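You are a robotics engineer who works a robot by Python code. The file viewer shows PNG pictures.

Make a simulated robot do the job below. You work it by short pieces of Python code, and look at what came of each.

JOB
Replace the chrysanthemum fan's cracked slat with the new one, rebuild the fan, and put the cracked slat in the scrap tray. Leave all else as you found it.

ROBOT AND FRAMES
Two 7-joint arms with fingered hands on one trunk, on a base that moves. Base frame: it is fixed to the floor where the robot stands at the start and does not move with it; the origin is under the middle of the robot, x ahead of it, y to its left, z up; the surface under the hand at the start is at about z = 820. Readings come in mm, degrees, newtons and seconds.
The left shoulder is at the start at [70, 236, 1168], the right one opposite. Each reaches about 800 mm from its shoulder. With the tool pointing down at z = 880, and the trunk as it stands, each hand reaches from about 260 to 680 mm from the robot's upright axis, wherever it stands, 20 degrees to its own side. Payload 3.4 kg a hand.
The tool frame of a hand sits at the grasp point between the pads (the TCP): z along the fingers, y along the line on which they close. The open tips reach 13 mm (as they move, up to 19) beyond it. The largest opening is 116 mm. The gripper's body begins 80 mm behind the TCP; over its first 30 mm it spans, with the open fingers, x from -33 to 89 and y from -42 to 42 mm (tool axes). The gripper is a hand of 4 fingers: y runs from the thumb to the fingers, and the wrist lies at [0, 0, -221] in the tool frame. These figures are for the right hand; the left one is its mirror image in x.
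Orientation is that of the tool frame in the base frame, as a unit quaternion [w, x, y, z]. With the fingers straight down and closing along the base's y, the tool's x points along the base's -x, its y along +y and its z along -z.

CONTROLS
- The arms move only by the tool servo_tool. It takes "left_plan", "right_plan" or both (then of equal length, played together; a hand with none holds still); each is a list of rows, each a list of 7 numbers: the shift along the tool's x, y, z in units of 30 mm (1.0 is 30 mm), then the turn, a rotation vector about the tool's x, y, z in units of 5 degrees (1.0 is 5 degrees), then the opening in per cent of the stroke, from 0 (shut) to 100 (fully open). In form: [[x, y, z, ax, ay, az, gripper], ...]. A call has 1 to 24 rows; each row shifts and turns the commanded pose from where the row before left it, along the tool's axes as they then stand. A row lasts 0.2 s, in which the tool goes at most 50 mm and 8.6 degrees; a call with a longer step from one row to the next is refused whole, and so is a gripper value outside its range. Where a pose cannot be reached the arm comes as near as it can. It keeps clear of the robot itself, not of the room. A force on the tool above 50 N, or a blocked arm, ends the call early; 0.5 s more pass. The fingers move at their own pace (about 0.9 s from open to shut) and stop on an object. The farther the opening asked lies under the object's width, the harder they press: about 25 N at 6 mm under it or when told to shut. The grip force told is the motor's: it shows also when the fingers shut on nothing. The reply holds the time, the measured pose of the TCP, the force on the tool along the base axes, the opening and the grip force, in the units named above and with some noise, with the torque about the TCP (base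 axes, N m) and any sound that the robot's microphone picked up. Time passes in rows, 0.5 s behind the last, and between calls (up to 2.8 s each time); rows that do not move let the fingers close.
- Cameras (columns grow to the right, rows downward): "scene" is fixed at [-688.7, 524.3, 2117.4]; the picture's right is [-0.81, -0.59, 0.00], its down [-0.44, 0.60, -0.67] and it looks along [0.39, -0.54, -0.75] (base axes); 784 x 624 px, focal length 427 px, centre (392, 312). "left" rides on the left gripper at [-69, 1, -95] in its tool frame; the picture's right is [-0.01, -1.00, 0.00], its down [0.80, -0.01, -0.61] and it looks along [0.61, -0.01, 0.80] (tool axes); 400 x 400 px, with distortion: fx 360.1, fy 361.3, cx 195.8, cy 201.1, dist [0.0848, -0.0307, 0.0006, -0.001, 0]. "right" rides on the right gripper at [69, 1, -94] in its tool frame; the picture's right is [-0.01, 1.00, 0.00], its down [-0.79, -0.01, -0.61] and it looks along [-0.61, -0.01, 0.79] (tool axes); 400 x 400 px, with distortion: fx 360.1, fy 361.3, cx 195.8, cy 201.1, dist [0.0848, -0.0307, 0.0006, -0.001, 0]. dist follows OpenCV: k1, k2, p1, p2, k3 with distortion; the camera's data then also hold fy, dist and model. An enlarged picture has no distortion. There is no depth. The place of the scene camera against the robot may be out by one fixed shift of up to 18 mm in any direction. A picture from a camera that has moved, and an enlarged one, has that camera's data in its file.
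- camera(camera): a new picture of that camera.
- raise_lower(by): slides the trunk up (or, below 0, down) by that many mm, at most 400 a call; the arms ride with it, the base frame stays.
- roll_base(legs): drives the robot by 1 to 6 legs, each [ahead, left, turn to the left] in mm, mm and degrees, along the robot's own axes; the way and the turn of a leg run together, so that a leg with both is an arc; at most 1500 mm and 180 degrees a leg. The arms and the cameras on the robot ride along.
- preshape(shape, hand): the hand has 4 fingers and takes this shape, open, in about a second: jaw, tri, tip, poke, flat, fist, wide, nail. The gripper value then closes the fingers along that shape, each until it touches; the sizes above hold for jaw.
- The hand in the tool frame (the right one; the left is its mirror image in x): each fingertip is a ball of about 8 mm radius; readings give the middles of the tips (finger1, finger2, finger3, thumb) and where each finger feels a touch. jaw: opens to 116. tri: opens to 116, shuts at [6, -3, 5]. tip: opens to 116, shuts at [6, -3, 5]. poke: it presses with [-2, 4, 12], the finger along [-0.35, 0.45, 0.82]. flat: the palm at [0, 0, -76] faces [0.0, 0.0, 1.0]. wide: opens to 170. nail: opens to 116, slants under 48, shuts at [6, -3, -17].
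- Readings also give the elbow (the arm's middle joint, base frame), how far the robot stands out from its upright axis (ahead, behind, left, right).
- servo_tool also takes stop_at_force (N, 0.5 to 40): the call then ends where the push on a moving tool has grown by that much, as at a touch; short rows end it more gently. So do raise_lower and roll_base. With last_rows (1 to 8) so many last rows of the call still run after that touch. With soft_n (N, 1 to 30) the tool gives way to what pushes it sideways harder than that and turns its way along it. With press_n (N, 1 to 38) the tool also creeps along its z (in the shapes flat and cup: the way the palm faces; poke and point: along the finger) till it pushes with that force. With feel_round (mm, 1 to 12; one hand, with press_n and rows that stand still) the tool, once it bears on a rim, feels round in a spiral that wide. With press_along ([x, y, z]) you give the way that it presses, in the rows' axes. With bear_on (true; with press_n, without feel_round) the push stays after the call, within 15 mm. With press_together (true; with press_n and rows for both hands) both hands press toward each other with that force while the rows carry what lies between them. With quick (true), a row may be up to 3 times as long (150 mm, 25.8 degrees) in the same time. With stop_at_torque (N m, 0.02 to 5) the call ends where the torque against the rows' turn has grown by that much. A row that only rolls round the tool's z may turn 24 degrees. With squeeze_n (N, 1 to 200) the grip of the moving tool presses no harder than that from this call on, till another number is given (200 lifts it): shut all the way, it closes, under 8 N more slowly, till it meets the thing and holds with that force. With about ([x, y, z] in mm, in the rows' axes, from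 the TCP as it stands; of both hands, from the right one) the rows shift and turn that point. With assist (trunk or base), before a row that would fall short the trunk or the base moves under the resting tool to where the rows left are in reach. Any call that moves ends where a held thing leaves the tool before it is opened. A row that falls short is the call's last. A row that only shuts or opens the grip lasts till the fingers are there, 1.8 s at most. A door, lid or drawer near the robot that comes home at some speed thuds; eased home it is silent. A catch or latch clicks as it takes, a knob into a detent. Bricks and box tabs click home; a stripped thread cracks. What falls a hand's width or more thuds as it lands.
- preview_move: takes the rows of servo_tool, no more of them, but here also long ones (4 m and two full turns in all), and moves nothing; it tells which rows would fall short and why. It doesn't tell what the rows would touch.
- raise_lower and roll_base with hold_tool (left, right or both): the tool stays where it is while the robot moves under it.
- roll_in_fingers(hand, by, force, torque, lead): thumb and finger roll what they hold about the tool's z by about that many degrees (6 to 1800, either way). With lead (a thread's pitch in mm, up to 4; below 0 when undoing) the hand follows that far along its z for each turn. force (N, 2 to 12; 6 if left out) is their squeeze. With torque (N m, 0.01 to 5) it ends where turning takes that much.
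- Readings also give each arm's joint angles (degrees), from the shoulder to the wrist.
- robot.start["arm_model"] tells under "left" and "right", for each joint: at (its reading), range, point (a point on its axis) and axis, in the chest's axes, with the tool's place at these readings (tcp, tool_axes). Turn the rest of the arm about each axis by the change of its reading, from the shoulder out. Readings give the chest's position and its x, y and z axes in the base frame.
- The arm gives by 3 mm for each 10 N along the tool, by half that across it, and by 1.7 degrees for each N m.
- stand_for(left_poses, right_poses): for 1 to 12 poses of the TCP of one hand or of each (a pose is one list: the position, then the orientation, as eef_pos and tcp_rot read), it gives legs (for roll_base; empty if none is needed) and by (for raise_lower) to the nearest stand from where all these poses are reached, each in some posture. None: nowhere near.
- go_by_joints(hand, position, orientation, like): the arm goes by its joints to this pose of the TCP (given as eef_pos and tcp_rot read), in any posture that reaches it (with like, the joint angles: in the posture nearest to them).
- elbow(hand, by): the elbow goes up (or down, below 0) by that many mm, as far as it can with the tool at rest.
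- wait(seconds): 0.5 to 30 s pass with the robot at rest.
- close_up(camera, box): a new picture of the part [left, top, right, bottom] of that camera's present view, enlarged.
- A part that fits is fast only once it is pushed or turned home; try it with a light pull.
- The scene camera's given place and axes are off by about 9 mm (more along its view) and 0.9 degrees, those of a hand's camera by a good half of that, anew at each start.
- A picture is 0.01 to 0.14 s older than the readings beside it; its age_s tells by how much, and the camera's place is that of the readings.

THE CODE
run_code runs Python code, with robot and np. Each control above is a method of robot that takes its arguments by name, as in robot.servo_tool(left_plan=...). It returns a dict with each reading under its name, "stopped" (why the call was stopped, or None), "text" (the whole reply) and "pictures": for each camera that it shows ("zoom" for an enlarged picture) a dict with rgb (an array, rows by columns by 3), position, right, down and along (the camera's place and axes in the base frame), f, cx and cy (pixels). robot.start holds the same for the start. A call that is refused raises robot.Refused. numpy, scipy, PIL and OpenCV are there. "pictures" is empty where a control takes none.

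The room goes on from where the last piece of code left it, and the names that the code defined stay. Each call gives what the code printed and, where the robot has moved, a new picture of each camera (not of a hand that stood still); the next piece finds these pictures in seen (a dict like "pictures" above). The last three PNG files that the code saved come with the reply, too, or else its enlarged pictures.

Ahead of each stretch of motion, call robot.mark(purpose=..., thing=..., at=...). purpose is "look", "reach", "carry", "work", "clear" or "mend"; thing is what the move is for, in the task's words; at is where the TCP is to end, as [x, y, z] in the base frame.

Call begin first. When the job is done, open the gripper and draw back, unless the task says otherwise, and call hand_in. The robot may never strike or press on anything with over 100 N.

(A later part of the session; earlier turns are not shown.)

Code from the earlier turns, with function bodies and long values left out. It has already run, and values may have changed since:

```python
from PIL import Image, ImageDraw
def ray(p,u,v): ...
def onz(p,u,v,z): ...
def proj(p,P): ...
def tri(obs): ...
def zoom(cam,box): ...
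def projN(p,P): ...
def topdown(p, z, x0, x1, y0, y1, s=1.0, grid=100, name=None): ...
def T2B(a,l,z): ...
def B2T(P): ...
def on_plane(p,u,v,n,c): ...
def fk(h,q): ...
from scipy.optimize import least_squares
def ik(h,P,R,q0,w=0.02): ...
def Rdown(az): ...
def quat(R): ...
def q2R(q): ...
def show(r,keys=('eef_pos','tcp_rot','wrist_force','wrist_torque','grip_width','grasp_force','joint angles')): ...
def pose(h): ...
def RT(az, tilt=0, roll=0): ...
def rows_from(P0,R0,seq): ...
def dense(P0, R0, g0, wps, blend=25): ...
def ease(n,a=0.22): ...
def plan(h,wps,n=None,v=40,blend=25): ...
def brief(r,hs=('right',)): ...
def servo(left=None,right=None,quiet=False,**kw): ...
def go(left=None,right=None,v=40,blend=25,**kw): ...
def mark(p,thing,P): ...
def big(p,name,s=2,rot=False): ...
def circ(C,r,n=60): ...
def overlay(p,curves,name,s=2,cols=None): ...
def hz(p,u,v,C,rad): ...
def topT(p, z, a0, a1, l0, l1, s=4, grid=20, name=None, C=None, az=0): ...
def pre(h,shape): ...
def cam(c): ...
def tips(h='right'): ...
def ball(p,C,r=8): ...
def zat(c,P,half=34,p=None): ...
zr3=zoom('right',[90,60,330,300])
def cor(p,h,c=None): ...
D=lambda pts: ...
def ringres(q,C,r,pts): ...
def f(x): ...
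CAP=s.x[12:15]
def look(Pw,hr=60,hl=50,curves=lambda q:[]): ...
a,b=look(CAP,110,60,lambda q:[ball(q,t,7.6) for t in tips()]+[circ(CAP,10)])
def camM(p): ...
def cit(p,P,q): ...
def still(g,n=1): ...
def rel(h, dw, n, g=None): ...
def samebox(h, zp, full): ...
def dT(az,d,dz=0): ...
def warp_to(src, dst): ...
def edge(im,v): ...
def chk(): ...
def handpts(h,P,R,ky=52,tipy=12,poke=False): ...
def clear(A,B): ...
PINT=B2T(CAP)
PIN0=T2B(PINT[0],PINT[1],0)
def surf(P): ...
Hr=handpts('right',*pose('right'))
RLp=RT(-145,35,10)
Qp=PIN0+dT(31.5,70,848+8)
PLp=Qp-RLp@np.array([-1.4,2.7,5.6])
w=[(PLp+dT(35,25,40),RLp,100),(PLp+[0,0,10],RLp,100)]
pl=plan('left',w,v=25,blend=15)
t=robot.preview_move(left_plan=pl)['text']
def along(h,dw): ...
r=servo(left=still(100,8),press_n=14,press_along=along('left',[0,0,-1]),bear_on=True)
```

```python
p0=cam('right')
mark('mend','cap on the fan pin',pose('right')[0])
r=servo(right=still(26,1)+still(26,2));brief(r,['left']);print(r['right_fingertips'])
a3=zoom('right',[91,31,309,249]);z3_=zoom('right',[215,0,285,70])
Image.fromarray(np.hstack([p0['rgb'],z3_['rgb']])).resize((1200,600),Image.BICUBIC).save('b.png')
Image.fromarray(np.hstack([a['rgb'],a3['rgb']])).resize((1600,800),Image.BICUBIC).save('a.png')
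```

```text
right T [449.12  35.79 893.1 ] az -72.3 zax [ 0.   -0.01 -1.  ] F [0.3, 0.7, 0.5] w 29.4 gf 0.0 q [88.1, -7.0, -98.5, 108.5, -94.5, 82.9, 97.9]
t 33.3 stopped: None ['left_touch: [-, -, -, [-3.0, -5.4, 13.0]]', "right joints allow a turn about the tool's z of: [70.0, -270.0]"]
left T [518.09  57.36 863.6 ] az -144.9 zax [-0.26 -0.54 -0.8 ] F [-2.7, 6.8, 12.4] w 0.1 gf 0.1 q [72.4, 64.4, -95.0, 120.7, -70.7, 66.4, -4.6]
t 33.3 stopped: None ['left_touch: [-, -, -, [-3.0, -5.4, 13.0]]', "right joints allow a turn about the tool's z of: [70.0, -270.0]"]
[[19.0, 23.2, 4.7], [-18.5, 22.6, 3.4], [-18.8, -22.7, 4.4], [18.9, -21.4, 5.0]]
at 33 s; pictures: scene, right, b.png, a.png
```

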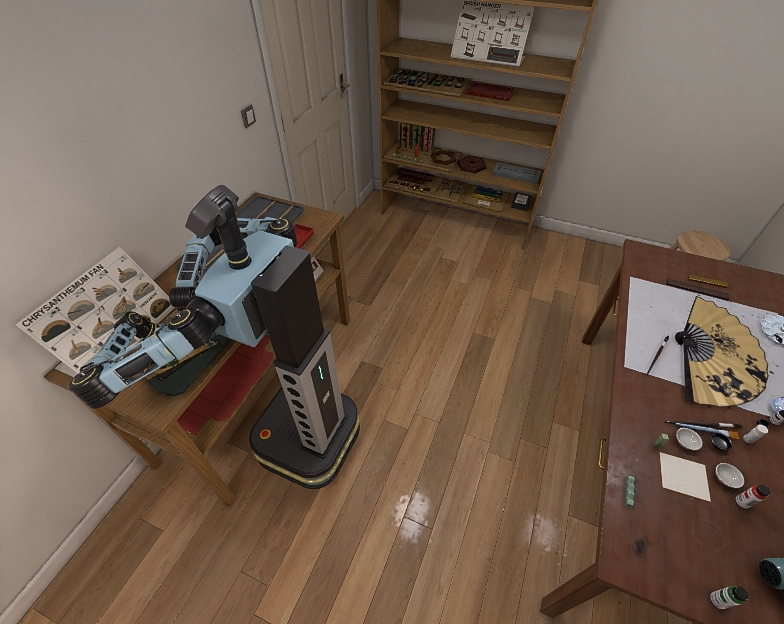

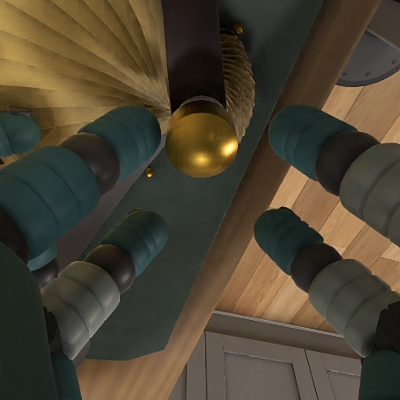

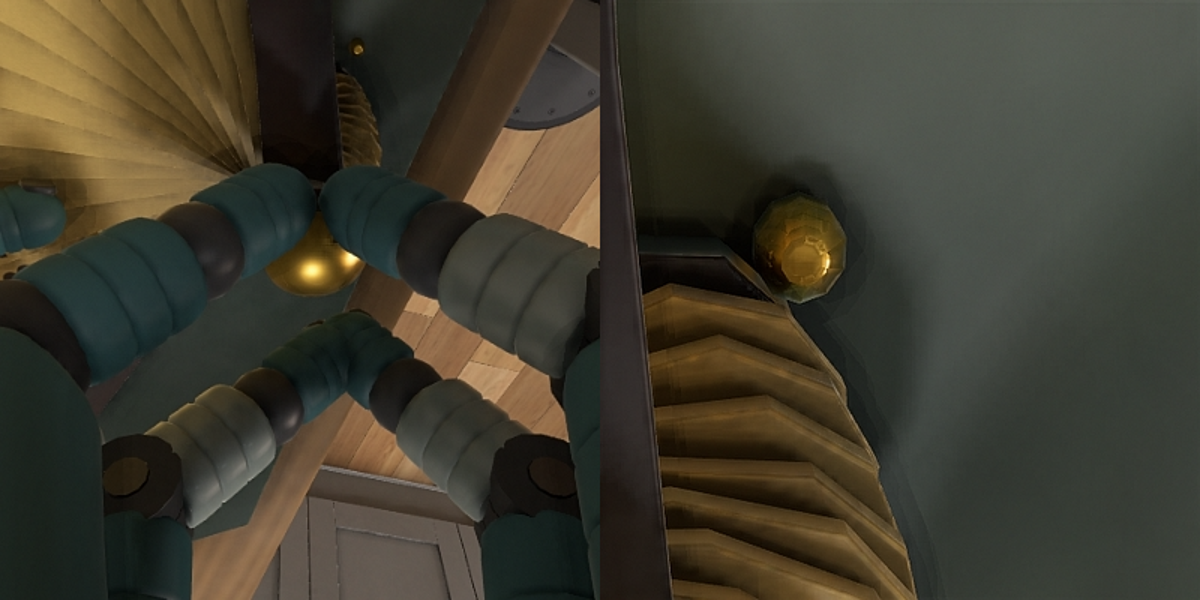

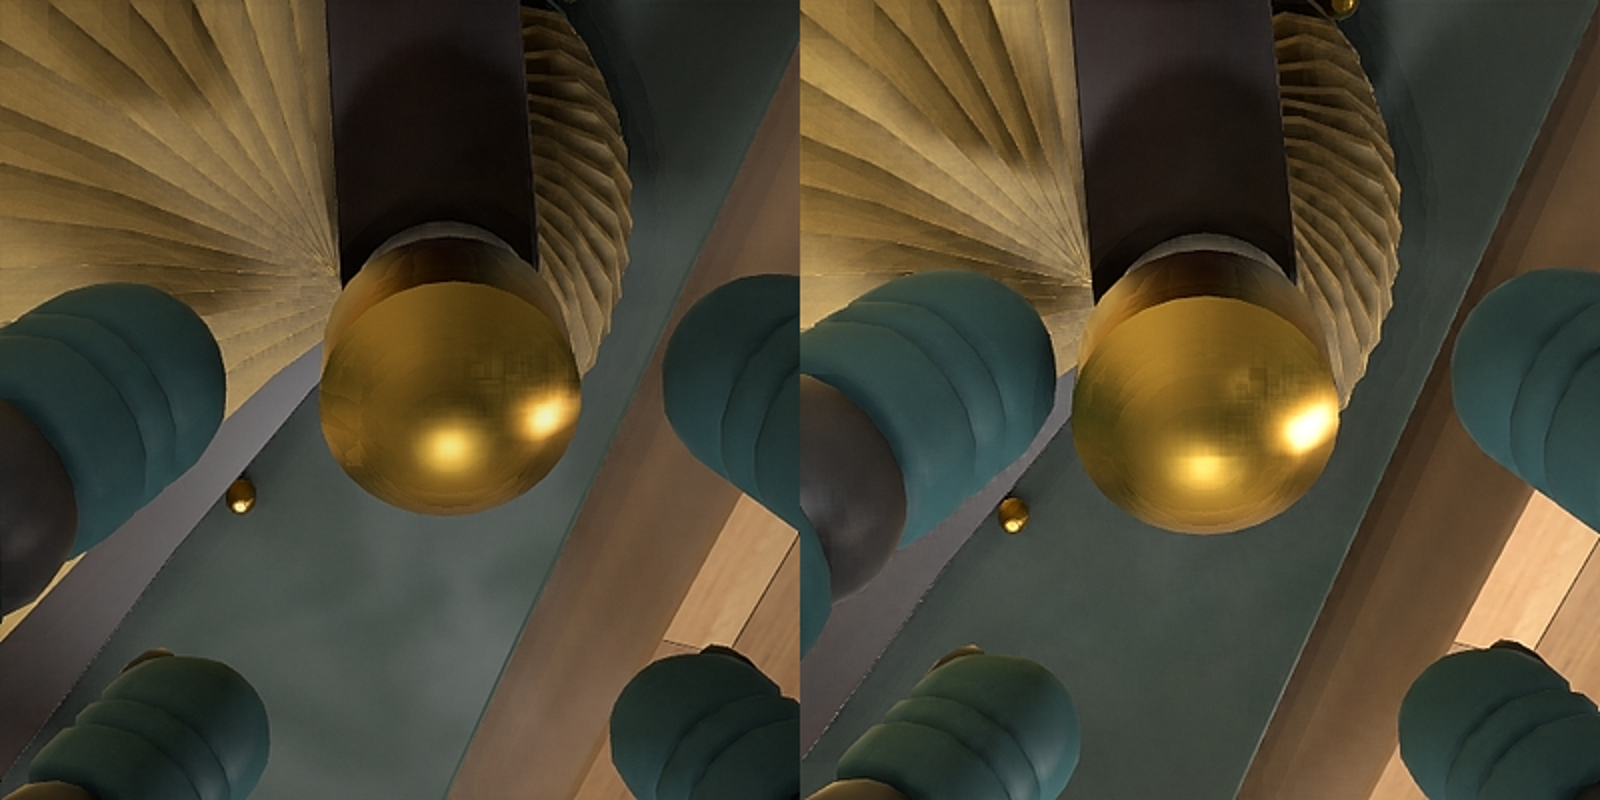

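```python
q_=cor(zr3,'right');P_,R_=T2B(447.63,21.78,931.7),RT(-71.9)
CT={'pos':R_.T@(q_['position']-P_),'M':R_.T@camM(q_)};print(CT)
def tc(p):
    q=dict(p);q['position']=CT['pos'].copy();q['right'],q['down'],q['along']=CT['M'].T;return q
def fitring(q,pts,rad,C0,z=None):
    if z is None: s=least_squares(lambda x:ringres(q,x,rad,pts),C0,diff_step=1e-3,x_scale=1);return s.x,s.fun
    s=least_squares(lambda x:ringres(q,np.r_[x,z],rad,pts),C0[:2]);return np.r_[s.x,z],s.fun
print(fitring(tc(a),D([(320,400),(581,396),(450,282),(450,516)]),10.04,np.array([19,0.1,1.])))
print(fitring(tc(a3),D([(273,417),(539,413),(405,296),(405,535)]),10.04,np.array([19,0.1,1.])))
mark('work','fan slats, held down',pose('left')[0]+[-0.6,1.5,0])
r=servo(left=rel('left',[-0.6,1.6,0],3)+still(100,4),press_n=17,press_along=along('left',[0,0,-1]),bear_on=True)
a4=zoom('right',[150,80,260,190]);overlay(tc(a4),[circ([19,0,0],10)],'a.png')
```

```text
{'pos': array([ 68.21,  -5.36, -90.21]), 'M': array([[-0.01, -0.79, -0.62],
       [ 1.  , -0.01,  0.  ],
       [-0.01, -0.62,  0.79]])}
(array([18.9 , -0.11,  0.11]), array([-0.03, -0.03,  0.03,  0.03]))
(array([18.44, -3.49, -2.25]), array([-0.08, -0.08,  0.09,  0.1 ]))
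left T [518.14  57.15 863.3 ] az -145.1 zax [-0.26 -0.54 -0.8 ] F [-1.2, 2.0, 16.2] w 0.1 gf 0.0 q [72.2, 64.6, -94.9, 120.6, -70.4, 66.3, -5.2]
t 35.0 stopped: None ['left_touch: [-, -, -, [-3.1, -5.1, 13.9]]', "left joints allow a turn about the tool's z of: [170.0, -180.0]"]
at 35 s; pictures: scene, a.png
```

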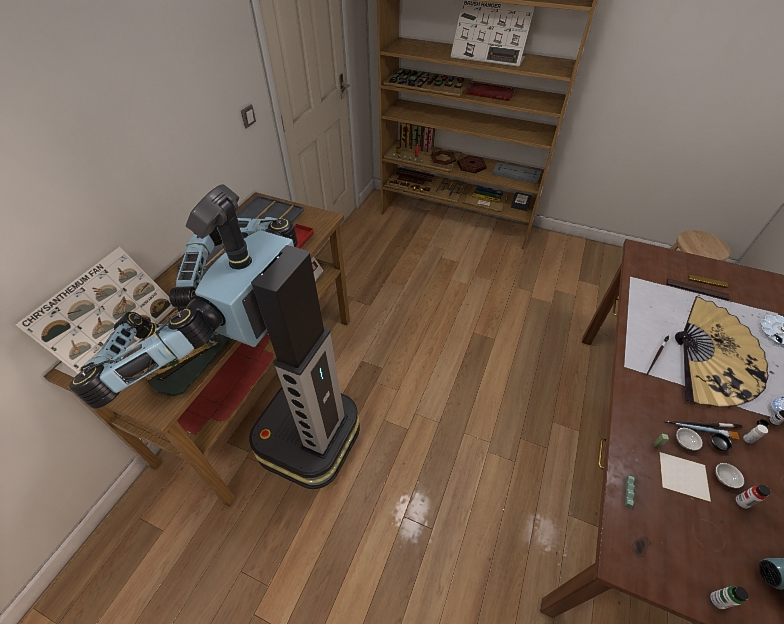

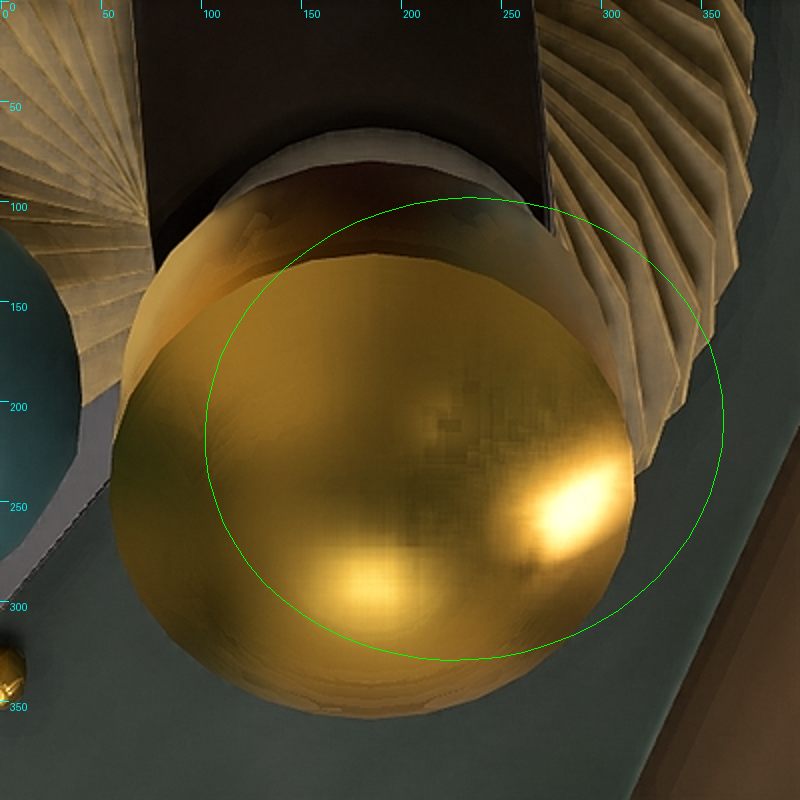

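```python
C,e=fitring(tc(a4),D([(110,495),(635,488),(372,253),(372,719)]),10.04,np.array([19,-3,1.]));print(C,e)
d=C-np.array([19.3,-0.4,-0.7]);print(d)
mark('reach','cap on the fan pin',pose('right')[0]+pose('right')[1]@d)
r=servo(right=[[*(d/60).tolist(),0,0,0,26]]*2)
a5=zoom('right',[150,80,260,190]);overlay(tc(a5),[circ([19.3,-0.4,-0.7],10)],'a.png')
```

```text
[17.97 -3.59 -2.49] [-0.04 -0.04  0.05  0.05]
[-1.33 -3.19 -1.79]
right T [449.78  40.56 896.3 ] az -72.3 zax [ 0.   -0.01 -1.  ] F [0.3, -0.1, -0.3] w 29.4 gf 0.0 q [88.2, -8.1, -98.0, 107.0, -94.1, 83.3, 97.4]
t 36.0 stopped: None ['left_touch: [-, -, -, [-2.9, -4.2, 13.5]]', "right joints allow a turn about the tool's z of: [70.0, -270.0]"]
at 37 s; pictures: scene, right, a.png
```

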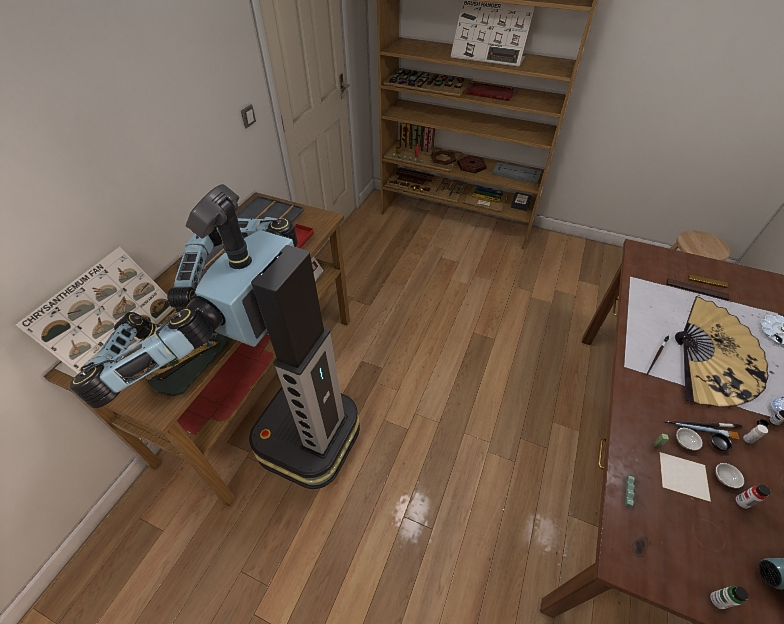

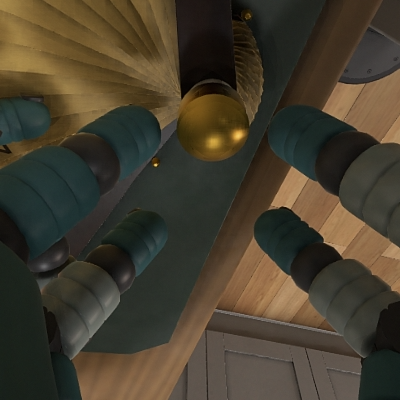

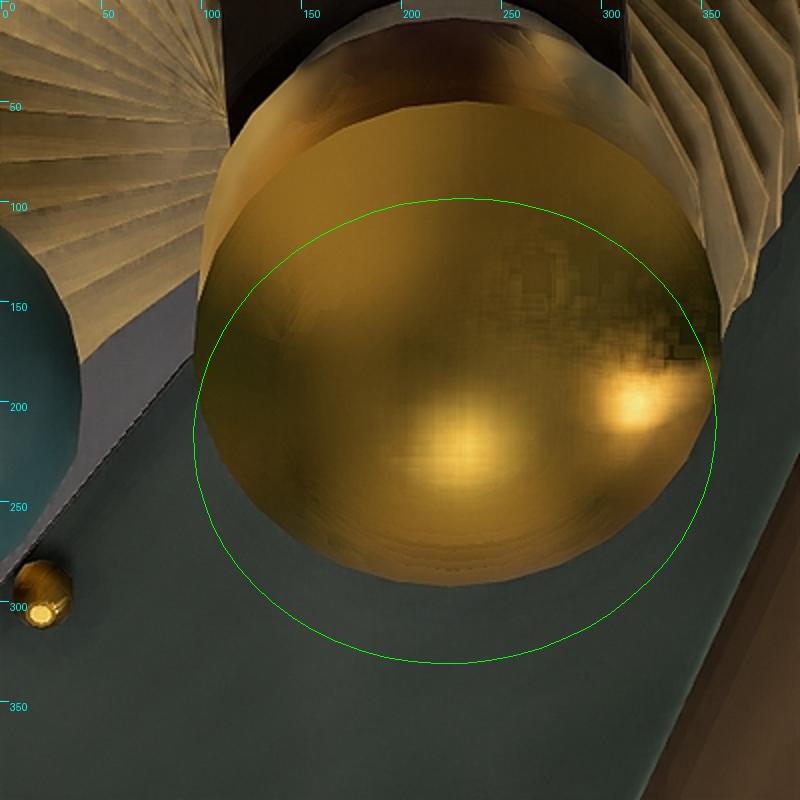

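```python
C,e=fitring(tc(a5),D([(194,350),(722,345),(462,101),(455,586)]),10.04,np.array([22,0,0.]));print(C,e)
d=C-np.array([19.3,-0.4,-0.7]);print(d)
r=servo(right=[[*(d/60).tolist(),0,0,0,26]]*2)
a5=zoom('right',[150,80,260,190]);overlay(tc(a5),[circ([19.3,-0.4,-0.7],10)],'a.png')
```

```text
[22.4  -0.29  0.39] [-0.03 -0.03  0.03  0.04]
[3.1  0.11 1.09]
right T [449.59  35.58 896.1 ] az -72.3 zax [ 0. -0. -1.] F [0.4, 0.2, 0.9] w 29.4 gf 0.1 q [88.2, -7.5, -98.2, 107.8, -94.2, 83.2, 97.5]
t 38.0 stopped: None ['left_touch: [-, -, -, [0.6, -3.1, 12.6]]', "right joints allow a turn about the tool's z of: [70.0, -270.0]"]
at 38 s; pictures: scene, right, a.png
```

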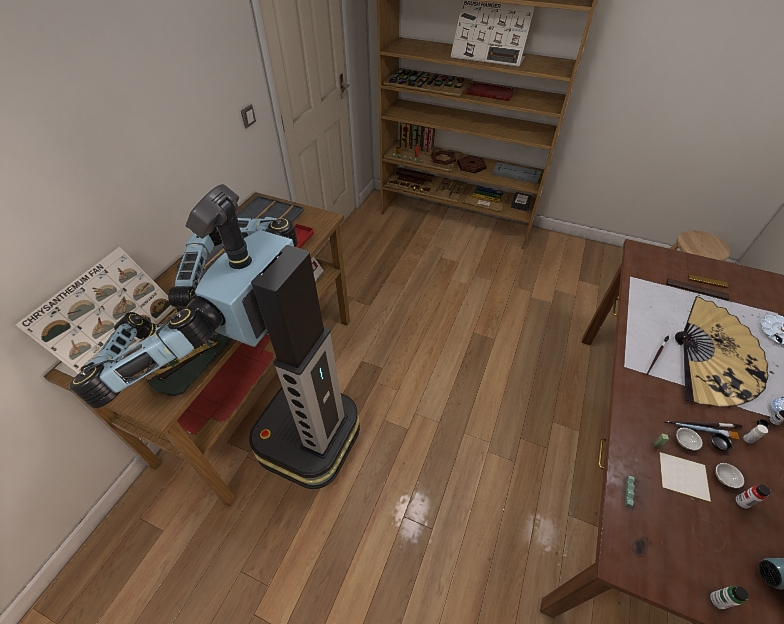

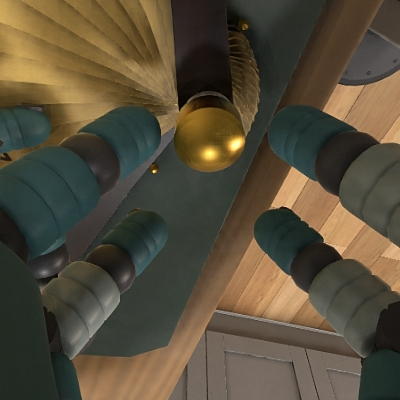

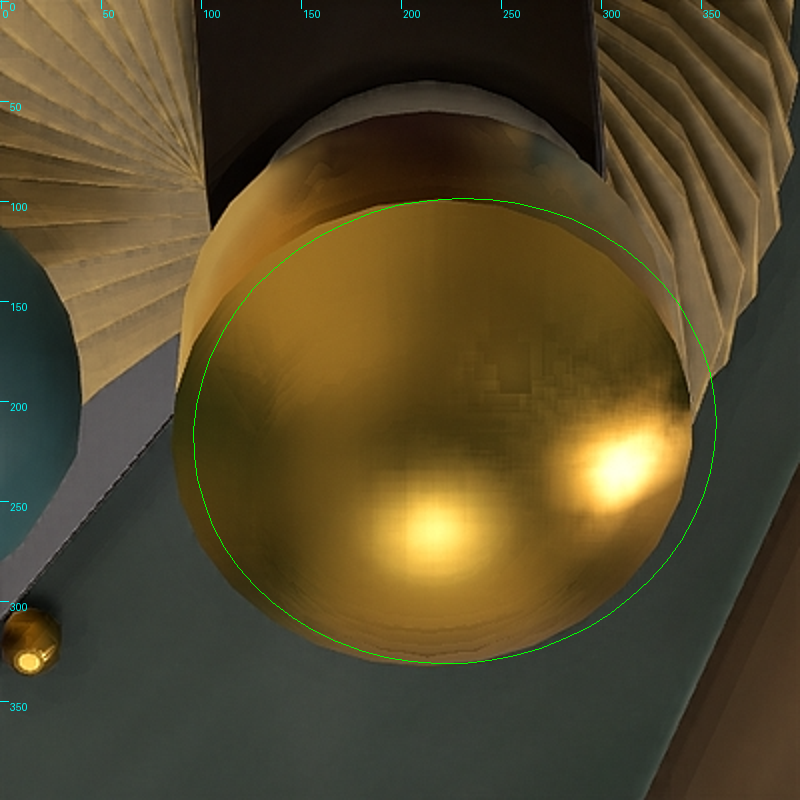

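```python
mark('work','cap on the fan pin',pose('right')[0]+[0,0,14])
r=servo(right=[[0,-0.8/30,0,0,0,0,26]]+still(0,1)+still(0,1),squeeze_n=16,quiet=True)
print(r['right_touch'] if 'right_touch' in r else None,r['right_wrist_force'],r['right_grasp_force'])
r=servo(right=[[0,0,-2/30,0,0,0,0]]*8,stop_at_force=10);brief(r,['left'])
zl_=zoom('left',[100,180,300,380])
```

```text
[[19.4, 10.3, 4.6], None, None, [16.8, -10.3, 4.7]] [1.1, 0.4, 0.6] 7.2
right T [449.91  38.38 902.3 ] az -72.5 zax [ 0. -0. -1.] F [-0.9, -0.7, 7.5] w 9.8 gf 15.9 q [88.7, -7.3, -97.3, 107.6, -93.5, 83.7, 97.2]
t 41.6 stopped: stopped in row 5 (right hand): the force on the tool changed by as much as was asked; the commanded pose now lies on the row's line, as far along as the tool got ['left_touch: [-, -, -, [-1.5, -2.4, 11.4]]', 'right_touch: [[17.9, 10.3, 10.5], -, -, [15.4, -8.7, 10.5]]', "right joints allow a turn about the tool's z of: [70.0, -260.0]", "stopped in row 5 (right hand): the force on the tool changed by as much as was asked; the commanded pose now lies on the row's line, as far along as the tool got"]
left T [517.37  55.99 860.7 ] az -145.1 zax [-0.25 -0.54 -0.8 ] F [0.6, 0.1, 16.1] w 0.1 gf 0.1 q [71.7, 64.3, -95.0, 120.2, -70.6, 66.0, -5.6]
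t 41.6 stopped: stopped in row 5 (right hand): the force on the tool changed by as much as was asked; the commanded pose now lies on the row's line, as far along as the tool got ['left_touch: [-, -, -, [-1.5, -2.4, 11.4]]', 'right_touch: [[17.9, 10.3, 10.5], -, -, [15.4, -8.7, 10.5]]', "right joints allow a turn about the tool's z of: [70.0, -260.0]", "stopped in row 5 (right hand): the force on the tool changed by as much as was asked; the commanded pose now lies on the row's line, as far along as the tool got"]
at 42 s; pictures: scene, right, 111_zoom.png
```

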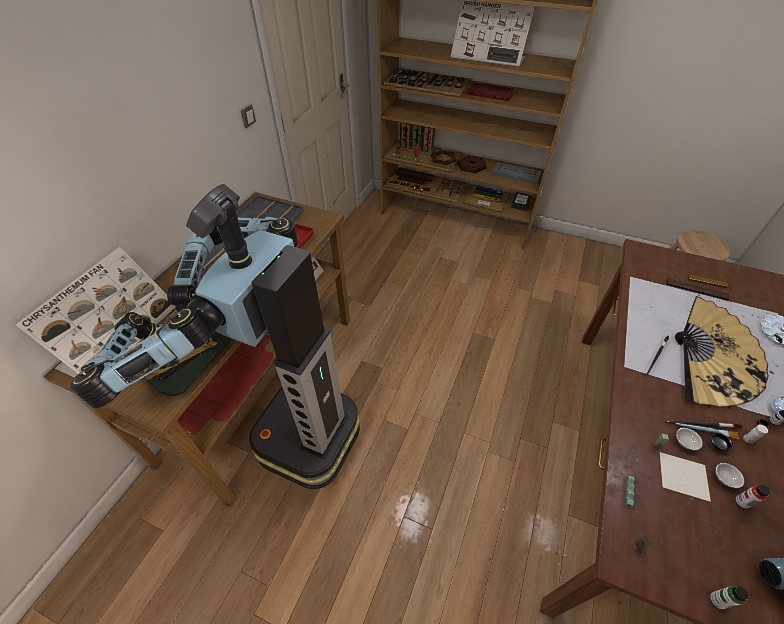

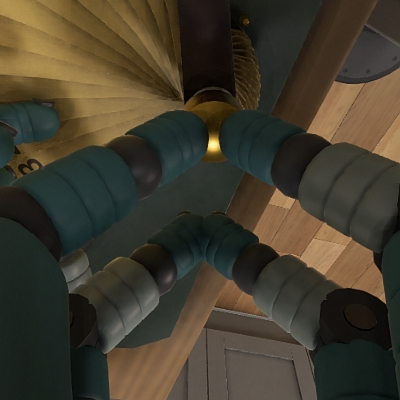

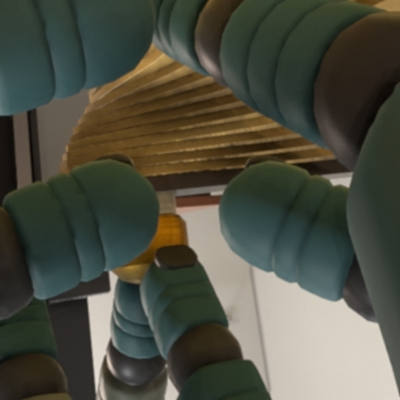

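```python
mark('mend','cap on the fan pin',pose('right')[0])
r=servo(right=still(26,1));brief(r,['left']);print(r['left_fingertips'])
zl_=zoom('left',[145,255,213,323]);big(zl_,'b.png')
a5=zoom('right',[150,60,260,170]);overlay(tc(a5),[circ([19.3,-0.4,-0.7],10)],'a.png')
z1=zoom('scene',[110,305,160,345])
```

```text
right T [449.85  38.6  902.4 ] az -72.5 zax [ 0. -0. -1.] F [0.1, 0.3, -0.2] w 30.8 gf 0.1 q [88.7, -7.3, -97.2, 107.7, -93.5, 83.7, 97.3]
t 43.7 stopped: None ['left_touch: [-, -, -, [-1.0, -0.7, 11.8]]', "right joints allow a turn about the tool's z of: [70.0, -260.0]"]
left T [517.79  56.   860.8 ] az -145.1 zax [-0.26 -0.54 -0.8 ] F [-0.1, -0.4, 16.8] w 0.1 gf 0.0 q [71.8, 64.3, -95.0, 120.3, -70.6, 66.0, -5.5]
t 43.7 stopped: None ['left_touch: [-, -, -, [-1.0, -0.7, 11.8]]', "right joints allow a turn about the tool's z of: [70.0, -260.0]"]
[[-19.6, 12.4, -20.5], [19.3, 12.7, -20.8], [19.0, -11.2, -20.4], [-1.3, 0.8, 5.6]]
at 44 s; pictures: scene, right, b.png, a.png
```

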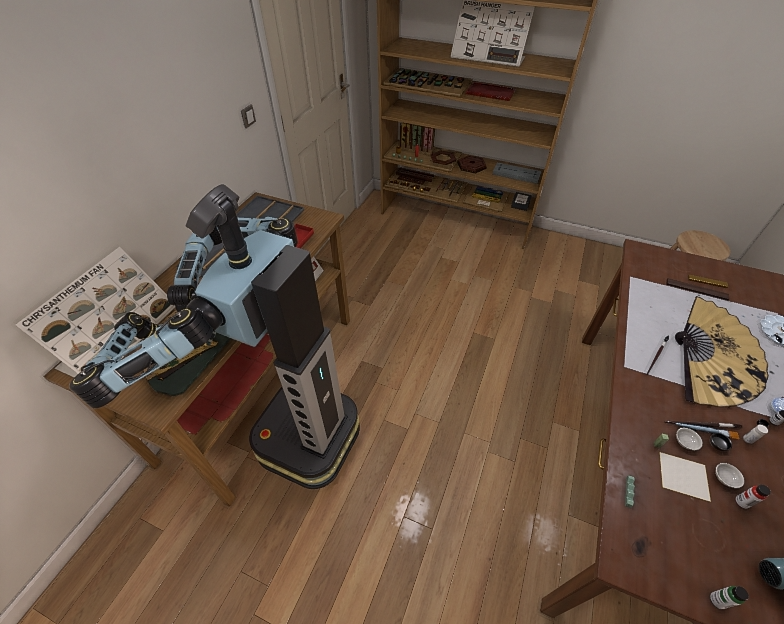

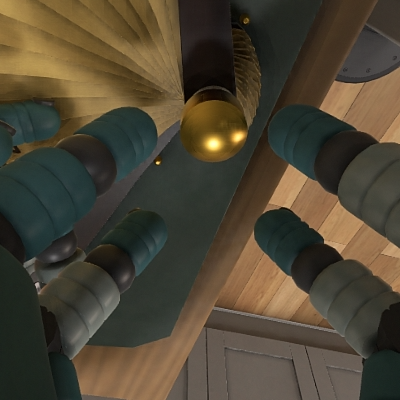

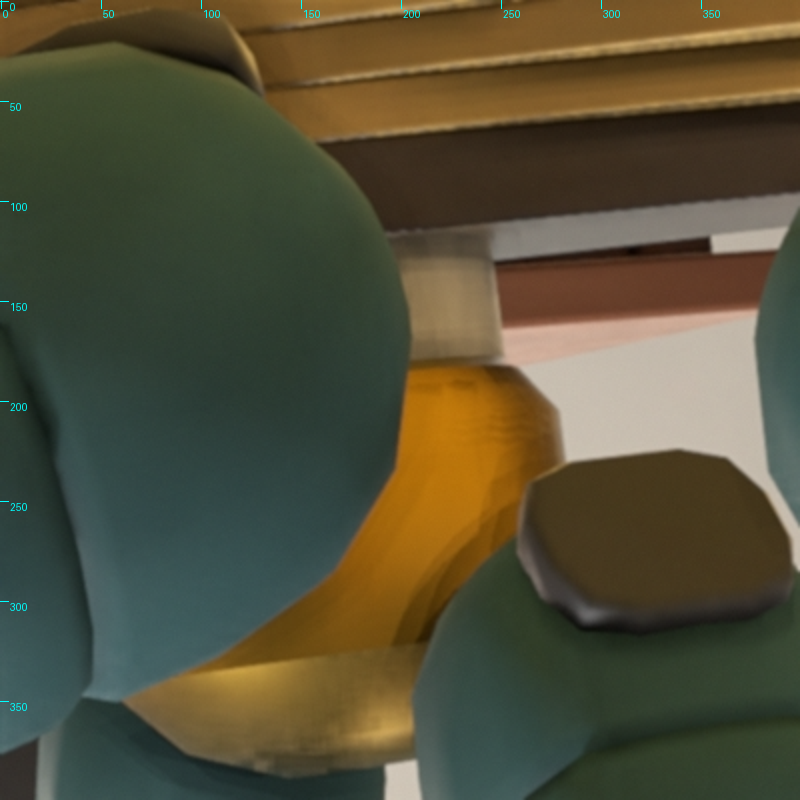

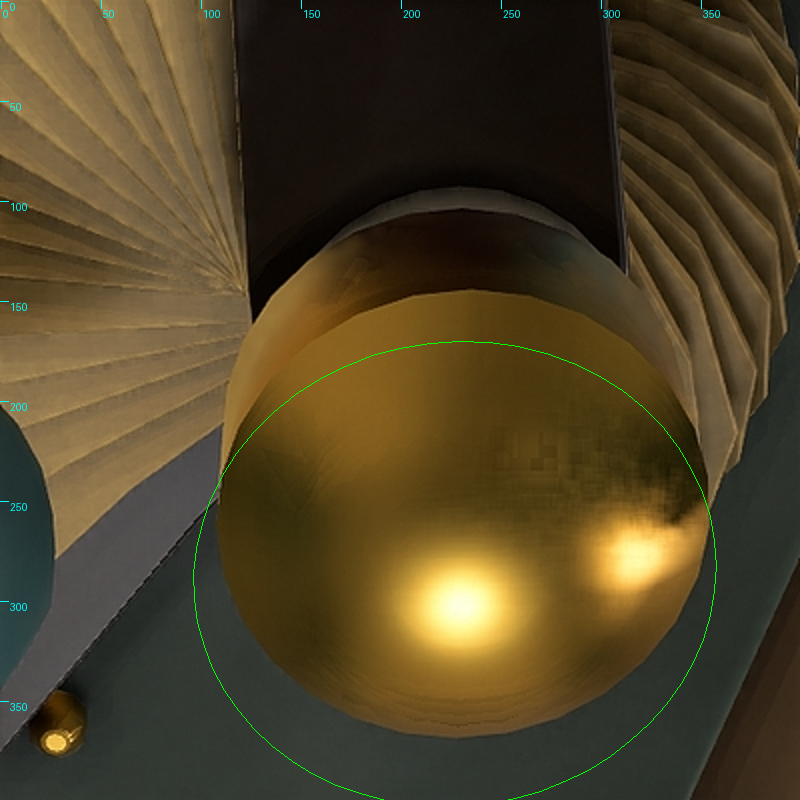

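```python
C,e=fitring(tc(a5),D([(218,515),(710,508),(470,289),(462,738)]),10.04,np.array([19,0,6.]));print(C,e)
TG=np.array([20.3,-0.3,-6.8]);d=C-TG;print(d)
mark('reach','cap on the fan pin',pose('right')[0]+pose('right')[1]@d)
r=servo(right=[[*(d/90).tolist(),0,0,0,26]]*3)
mark('work','fan slats, held down',pose('left')[0])
r=servo(left=still(100,5),press_n=26,press_along=along('left',[0,0,-1]),bear_on=True)
a5=zoom('right',[150,90,270,210]);overlay(tc(a5),[circ(TG,10)],'a.png')
zl_=zoom('left',[145,245,245,345]);big(zl_,'b.png')
```

```text
[18.26  0.31  6.38] [-0.03 -0.03  0.04  0.04]
[-2.04  0.61 13.18]
right T [449.35  40.45 885.7 ] az -72.5 zax [ 0. -0. -1.] F [0.3, 0.5, -0.3] w 30.8 gf 0.1 q [87.4, -7.8, -99.4, 107.0, -95.3, 82.1, 97.4]
t 44.7 stopped: None ['left_touch: [-, -, -, [-1.3, -2.1, 11.9]]', "right joints allow a turn about the tool's z of: [70.0, -270.0]"]
left T [517.25  56.83 861.2 ] az -145.3 zax [-0.25 -0.54 -0.8 ] F [-0.3, 0.6, 26.0] w 0.1 gf 0.1 q [71.7, 64.4, -94.9, 119.9, -70.4, 66.1, -6.0]
t 46.2 stopped: None ['left_touch: [-, -, -, [0.8, -2.1, 13.3]]', "left joints allow a turn about the tool's z of: [160.0, -180.0]"]
at 46 s; pictures: scene, right, a.png, b.png
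```

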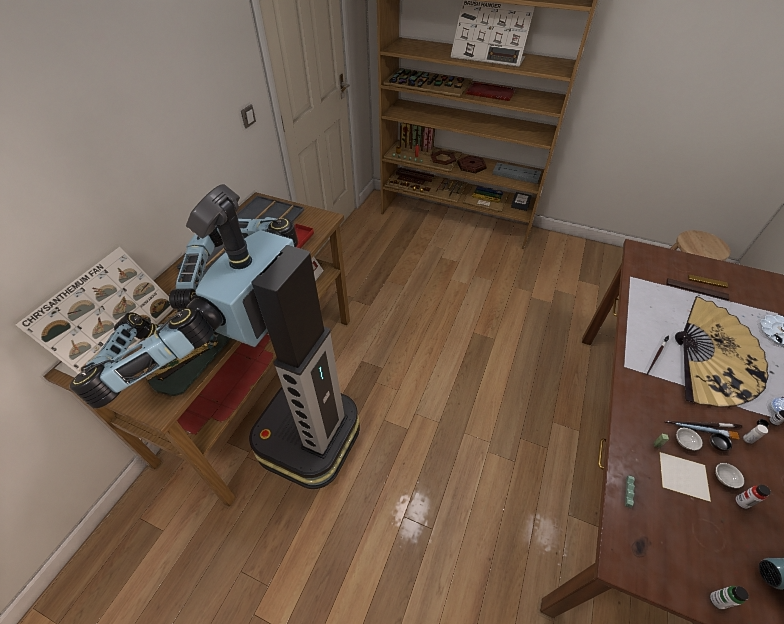

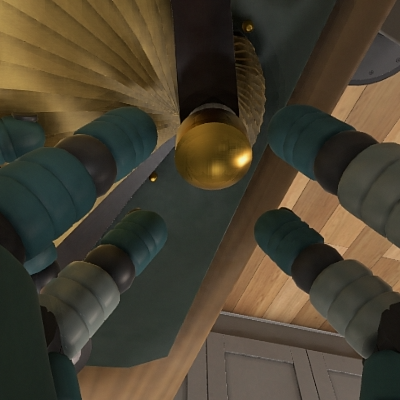

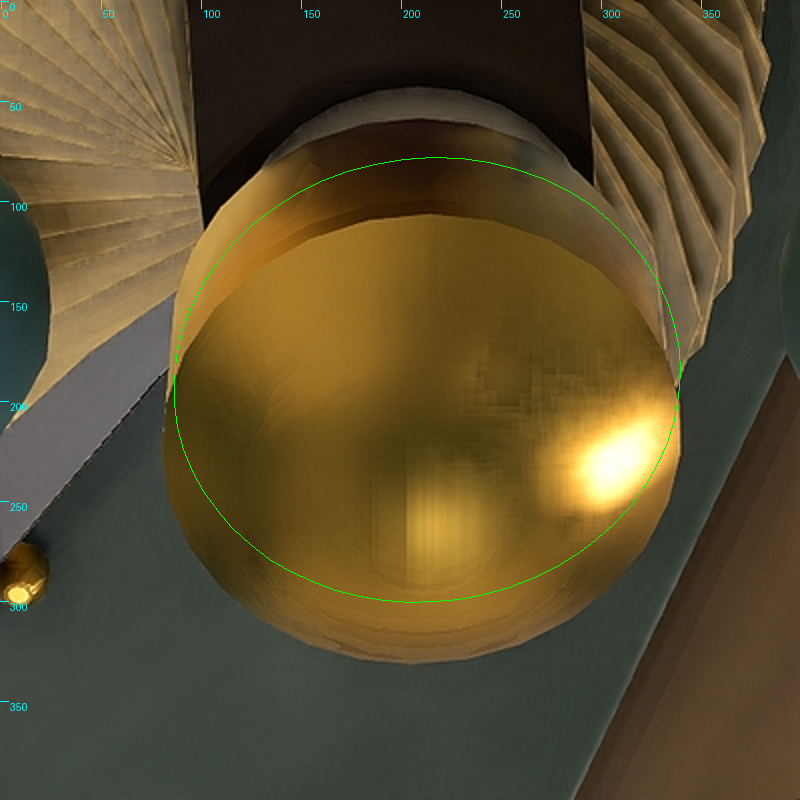

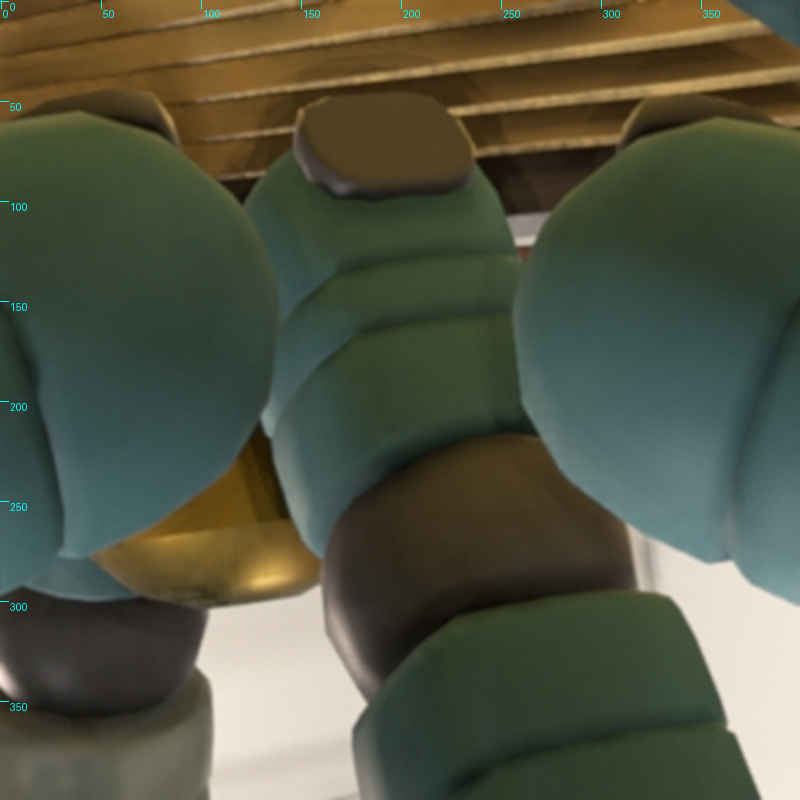

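```python
C,e=fitring(tc(a5),D([(162,440),(681,432),(428,213),(418,663)]),10.04,np.array([19,0,-9.]));print(C,e)
TG=np.array([20.2,-0.3,-8.0]);d=C-TG;print(d)
r=servo(right=[[*(d/60).tolist(),0,0,0,26]]*2)
a5=zoom('right',[150,90,270,210]);overlay(tc(a5),[circ(TG,10)],'a.png')
```

```text
[ 19.59  -0.67 -10.05] [-0.02 -0.02  0.02  0.02]
[-0.61 -0.37 -2.05]
right T [450.69  40.05 888.7 ] az -72.3 zax [ 0. -0. -1.] F [0.2, 0.0, 0.1] w 30.8 gf 0.1 q [87.5, -8.0, -99.2, 106.4, -95.0, 82.3, 96.8]
t 47.8 stopped: None ['left_touch: [-, -, -, [-0.7, -1.3, 12.3]]', "right joints allow a turn about the tool's z of: [70.0, -260.0]"]
at 48 s; pictures: scene, a.png
```

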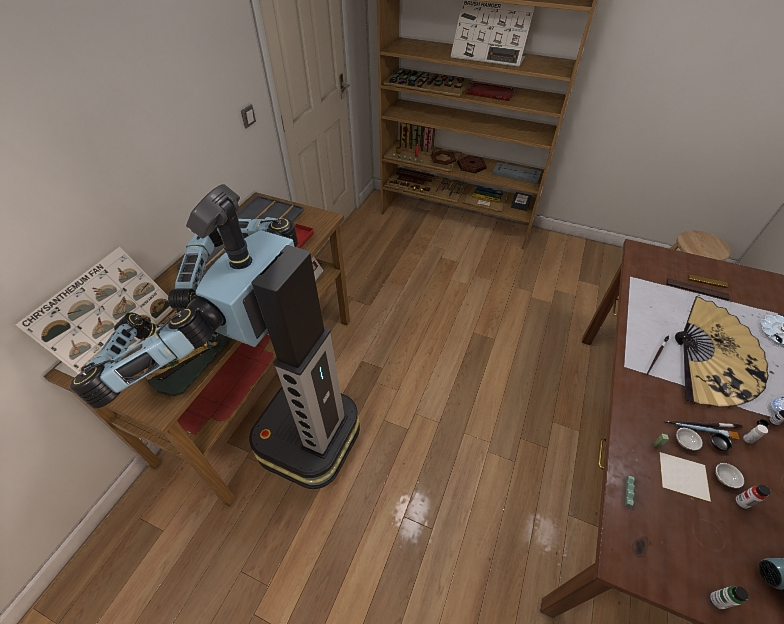

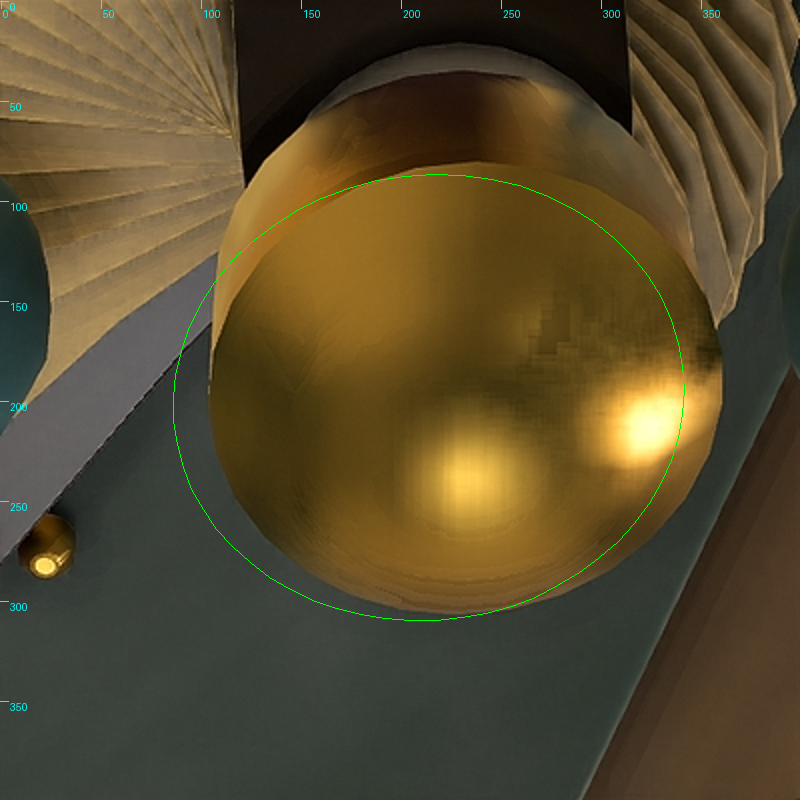

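```python
mark('work','cap on the fan pin',pose('right')[0]+[0,0,16])
r=servo(right=[[0,1.0/30,0,0,0,0,26]]+still(0,2),squeeze_n=24,quiet=True)
print(r.get('right_touch'),r['right_wrist_force'],r['right_grasp_force'],r['right_fingertips'])
pA=zoom('right',[150,70,280,200])
r=servo(right=[[0,0,-2/30,0,0,0,0]]*3,stop_at_force=15);brief(r,['left'])
pB=zoom('right',[150,70,280,200])
zl_=zoom('left',[145,245,245,345])
Image.fromarray(np.hstack([pA['rgb'],pB['rgb'],zl_['rgb']])).resize((1800,600),Image.BICUBIC).save('a.png')
```

```text
[[19.8, 9.9, 0.8], None, None, [17.7, -8.6, 2.1]] [-0.3, 2.0, 0.2] 23.1 [[19.0, 14.7, 5.1], [-19.2, 6.5, 5.3], [-19.0, -6.2, 5.2], [19.3, -14.7, 4.4]]
right T [449.28  42.   889.6 ] az -72.2 zax [-0.01  0.01 -1.  ] F [-3.3, 8.1, -10.9] w 2.3 gf 23.3 q [87.5, -7.5, -98.9, 107.2, -95.0, 81.9, 97.1]
t 50.8 stopped: None ['left_touch: [-, -, -, [-0.1, -4.2, 13.9]]', 'right_touch: [[17.7, 7.9, 8.9], -, -, [21.2, -7.7, 6.9]]', "right joints allow a turn about the tool's z of: [70.0, -260.0]"]
left T [517.62  55.73 860.4 ] az -145.5 zax [-0.25 -0.54 -0.8 ] F [0.4, -1.1, 26.0] w 0.1 gf 0.2 q [71.8, 64.3, -94.8, 120.3, -70.5, 66.0, -5.7]
t 50.8 stopped: None ['left_touch: [-, -, -, [-0.1, -4.2, 13.9]]', 'right_touch: [[17.7, 7.9, 8.9], -, -, [21.2, -7.7, 6.9]]', "right joints allow a turn about the tool's z of: [70.0, -260.0]"]
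at 51 s; pictures: scene, right, a.png
```

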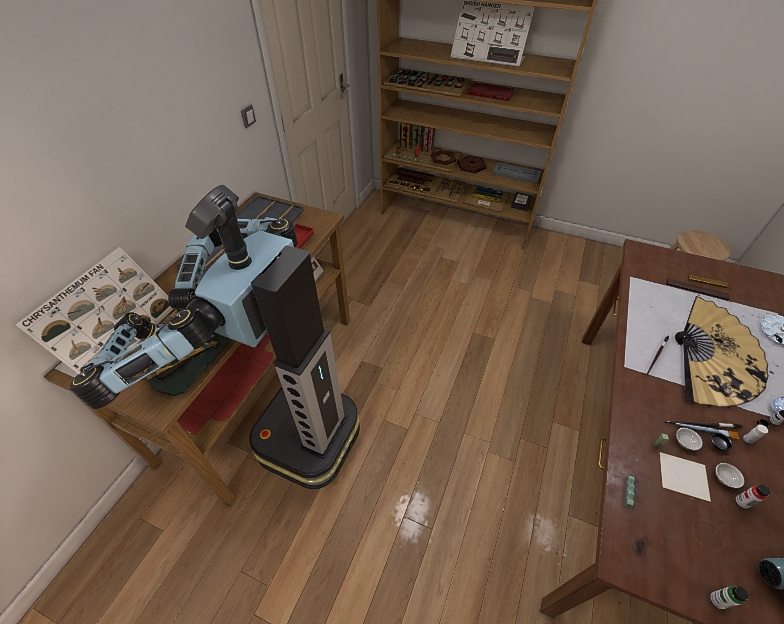

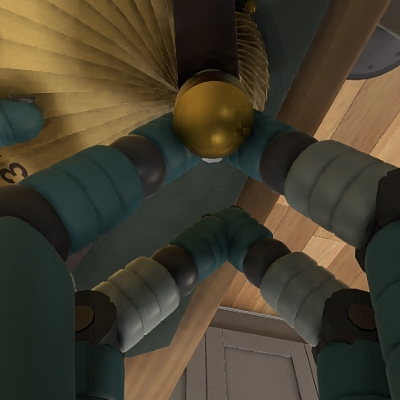

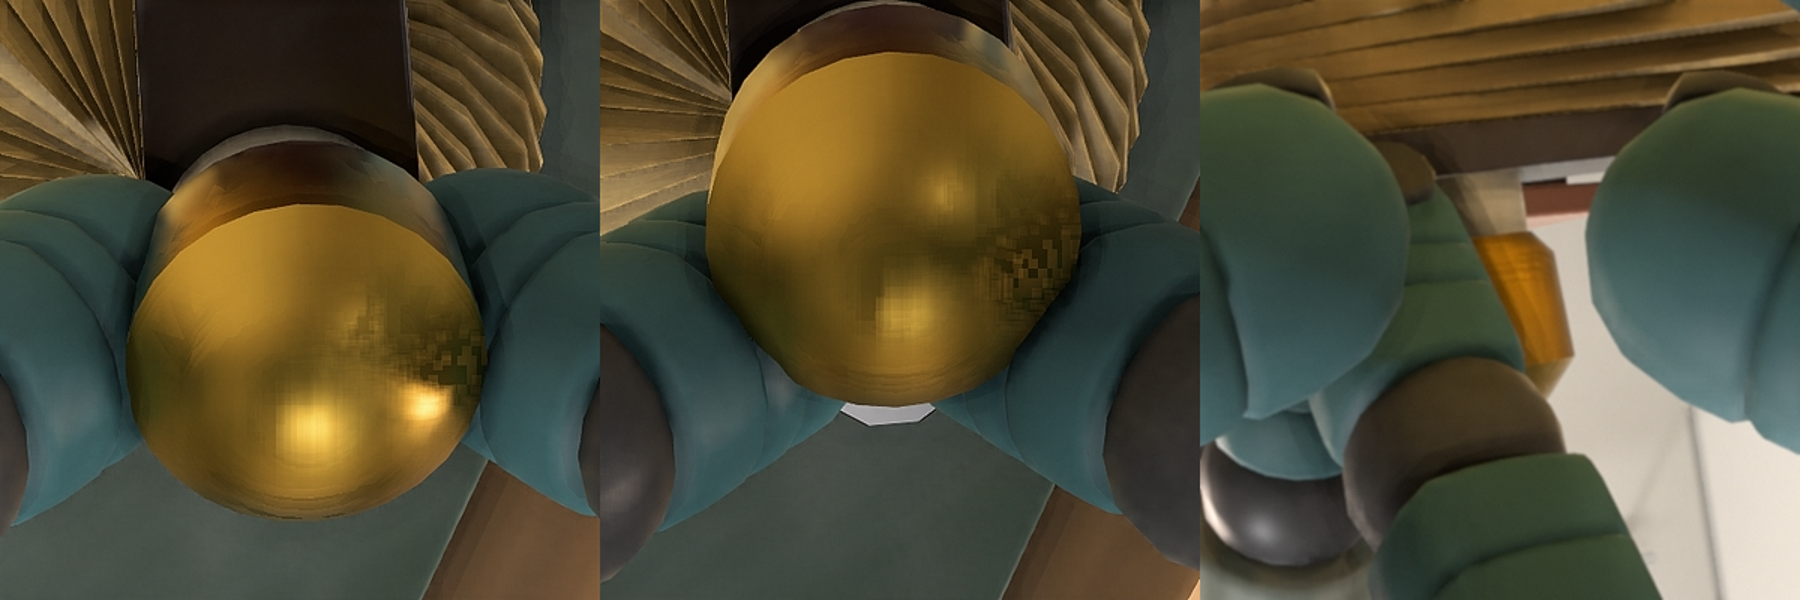

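```python
mark('mend','cap on the fan pin',pose('right')[0])
r=servo(right=still(26,2));brief(r,['left'])
a5=zoom('right',[150,70,270,190]);overlay(tc(a5),[circ(TG,10)],'a.png')
zl_=zoom('left',[145,245,245,345]);big(zl_,'b.png')
z1=zoom('scene',[445,0,540,70]);Image.fromarray(z1['rgb']).save('c.png')
print(fitring(tc(pA),[(a_/1.5-.5,b_/1.5-.5) for a_,b_ in[(127,365),(486,360),(303,204),(305,519)]],10.04,np.array([19,0,-9.])))
```

```text
right T [449.3   40.26 889.3 ] az -72.2 zax [-0.01  0.01 -1.  ] F [-1.0, 0.3, -0.3] w 30.0 gf 0.0 q [87.4, -7.8, -99.0, 106.9, -95.0, 82.0, 97.0]
t 53.1 stopped: None ['left_touch: [-, -, -, [0.4, -2.3, 13.5]]', "right joints allow a turn about the tool's z of: [70.0, -270.0]"]
left T [517.98  54.11 860.6 ] az -145.5 zax [-0.25 -0.54 -0.8 ] F [3.0, -3.4, 25.2] w 0.1 gf 0.1 q [71.6, 64.2, -94.9, 120.0, -70.5, 65.8, -5.9]
t 53.1 stopped: None ['left_touch: [-, -, -, [0.4, -2.3, 13.5]]', "right joints allow a turn about the tool's z of: [70.0, -270.0]"]
(array([20.94,  0.17, -8.73]), array([-0.01, -0.01,  0.01,  0.02]))
at 53 s; pictures: scene, right, a.png, b.png, c.png
```

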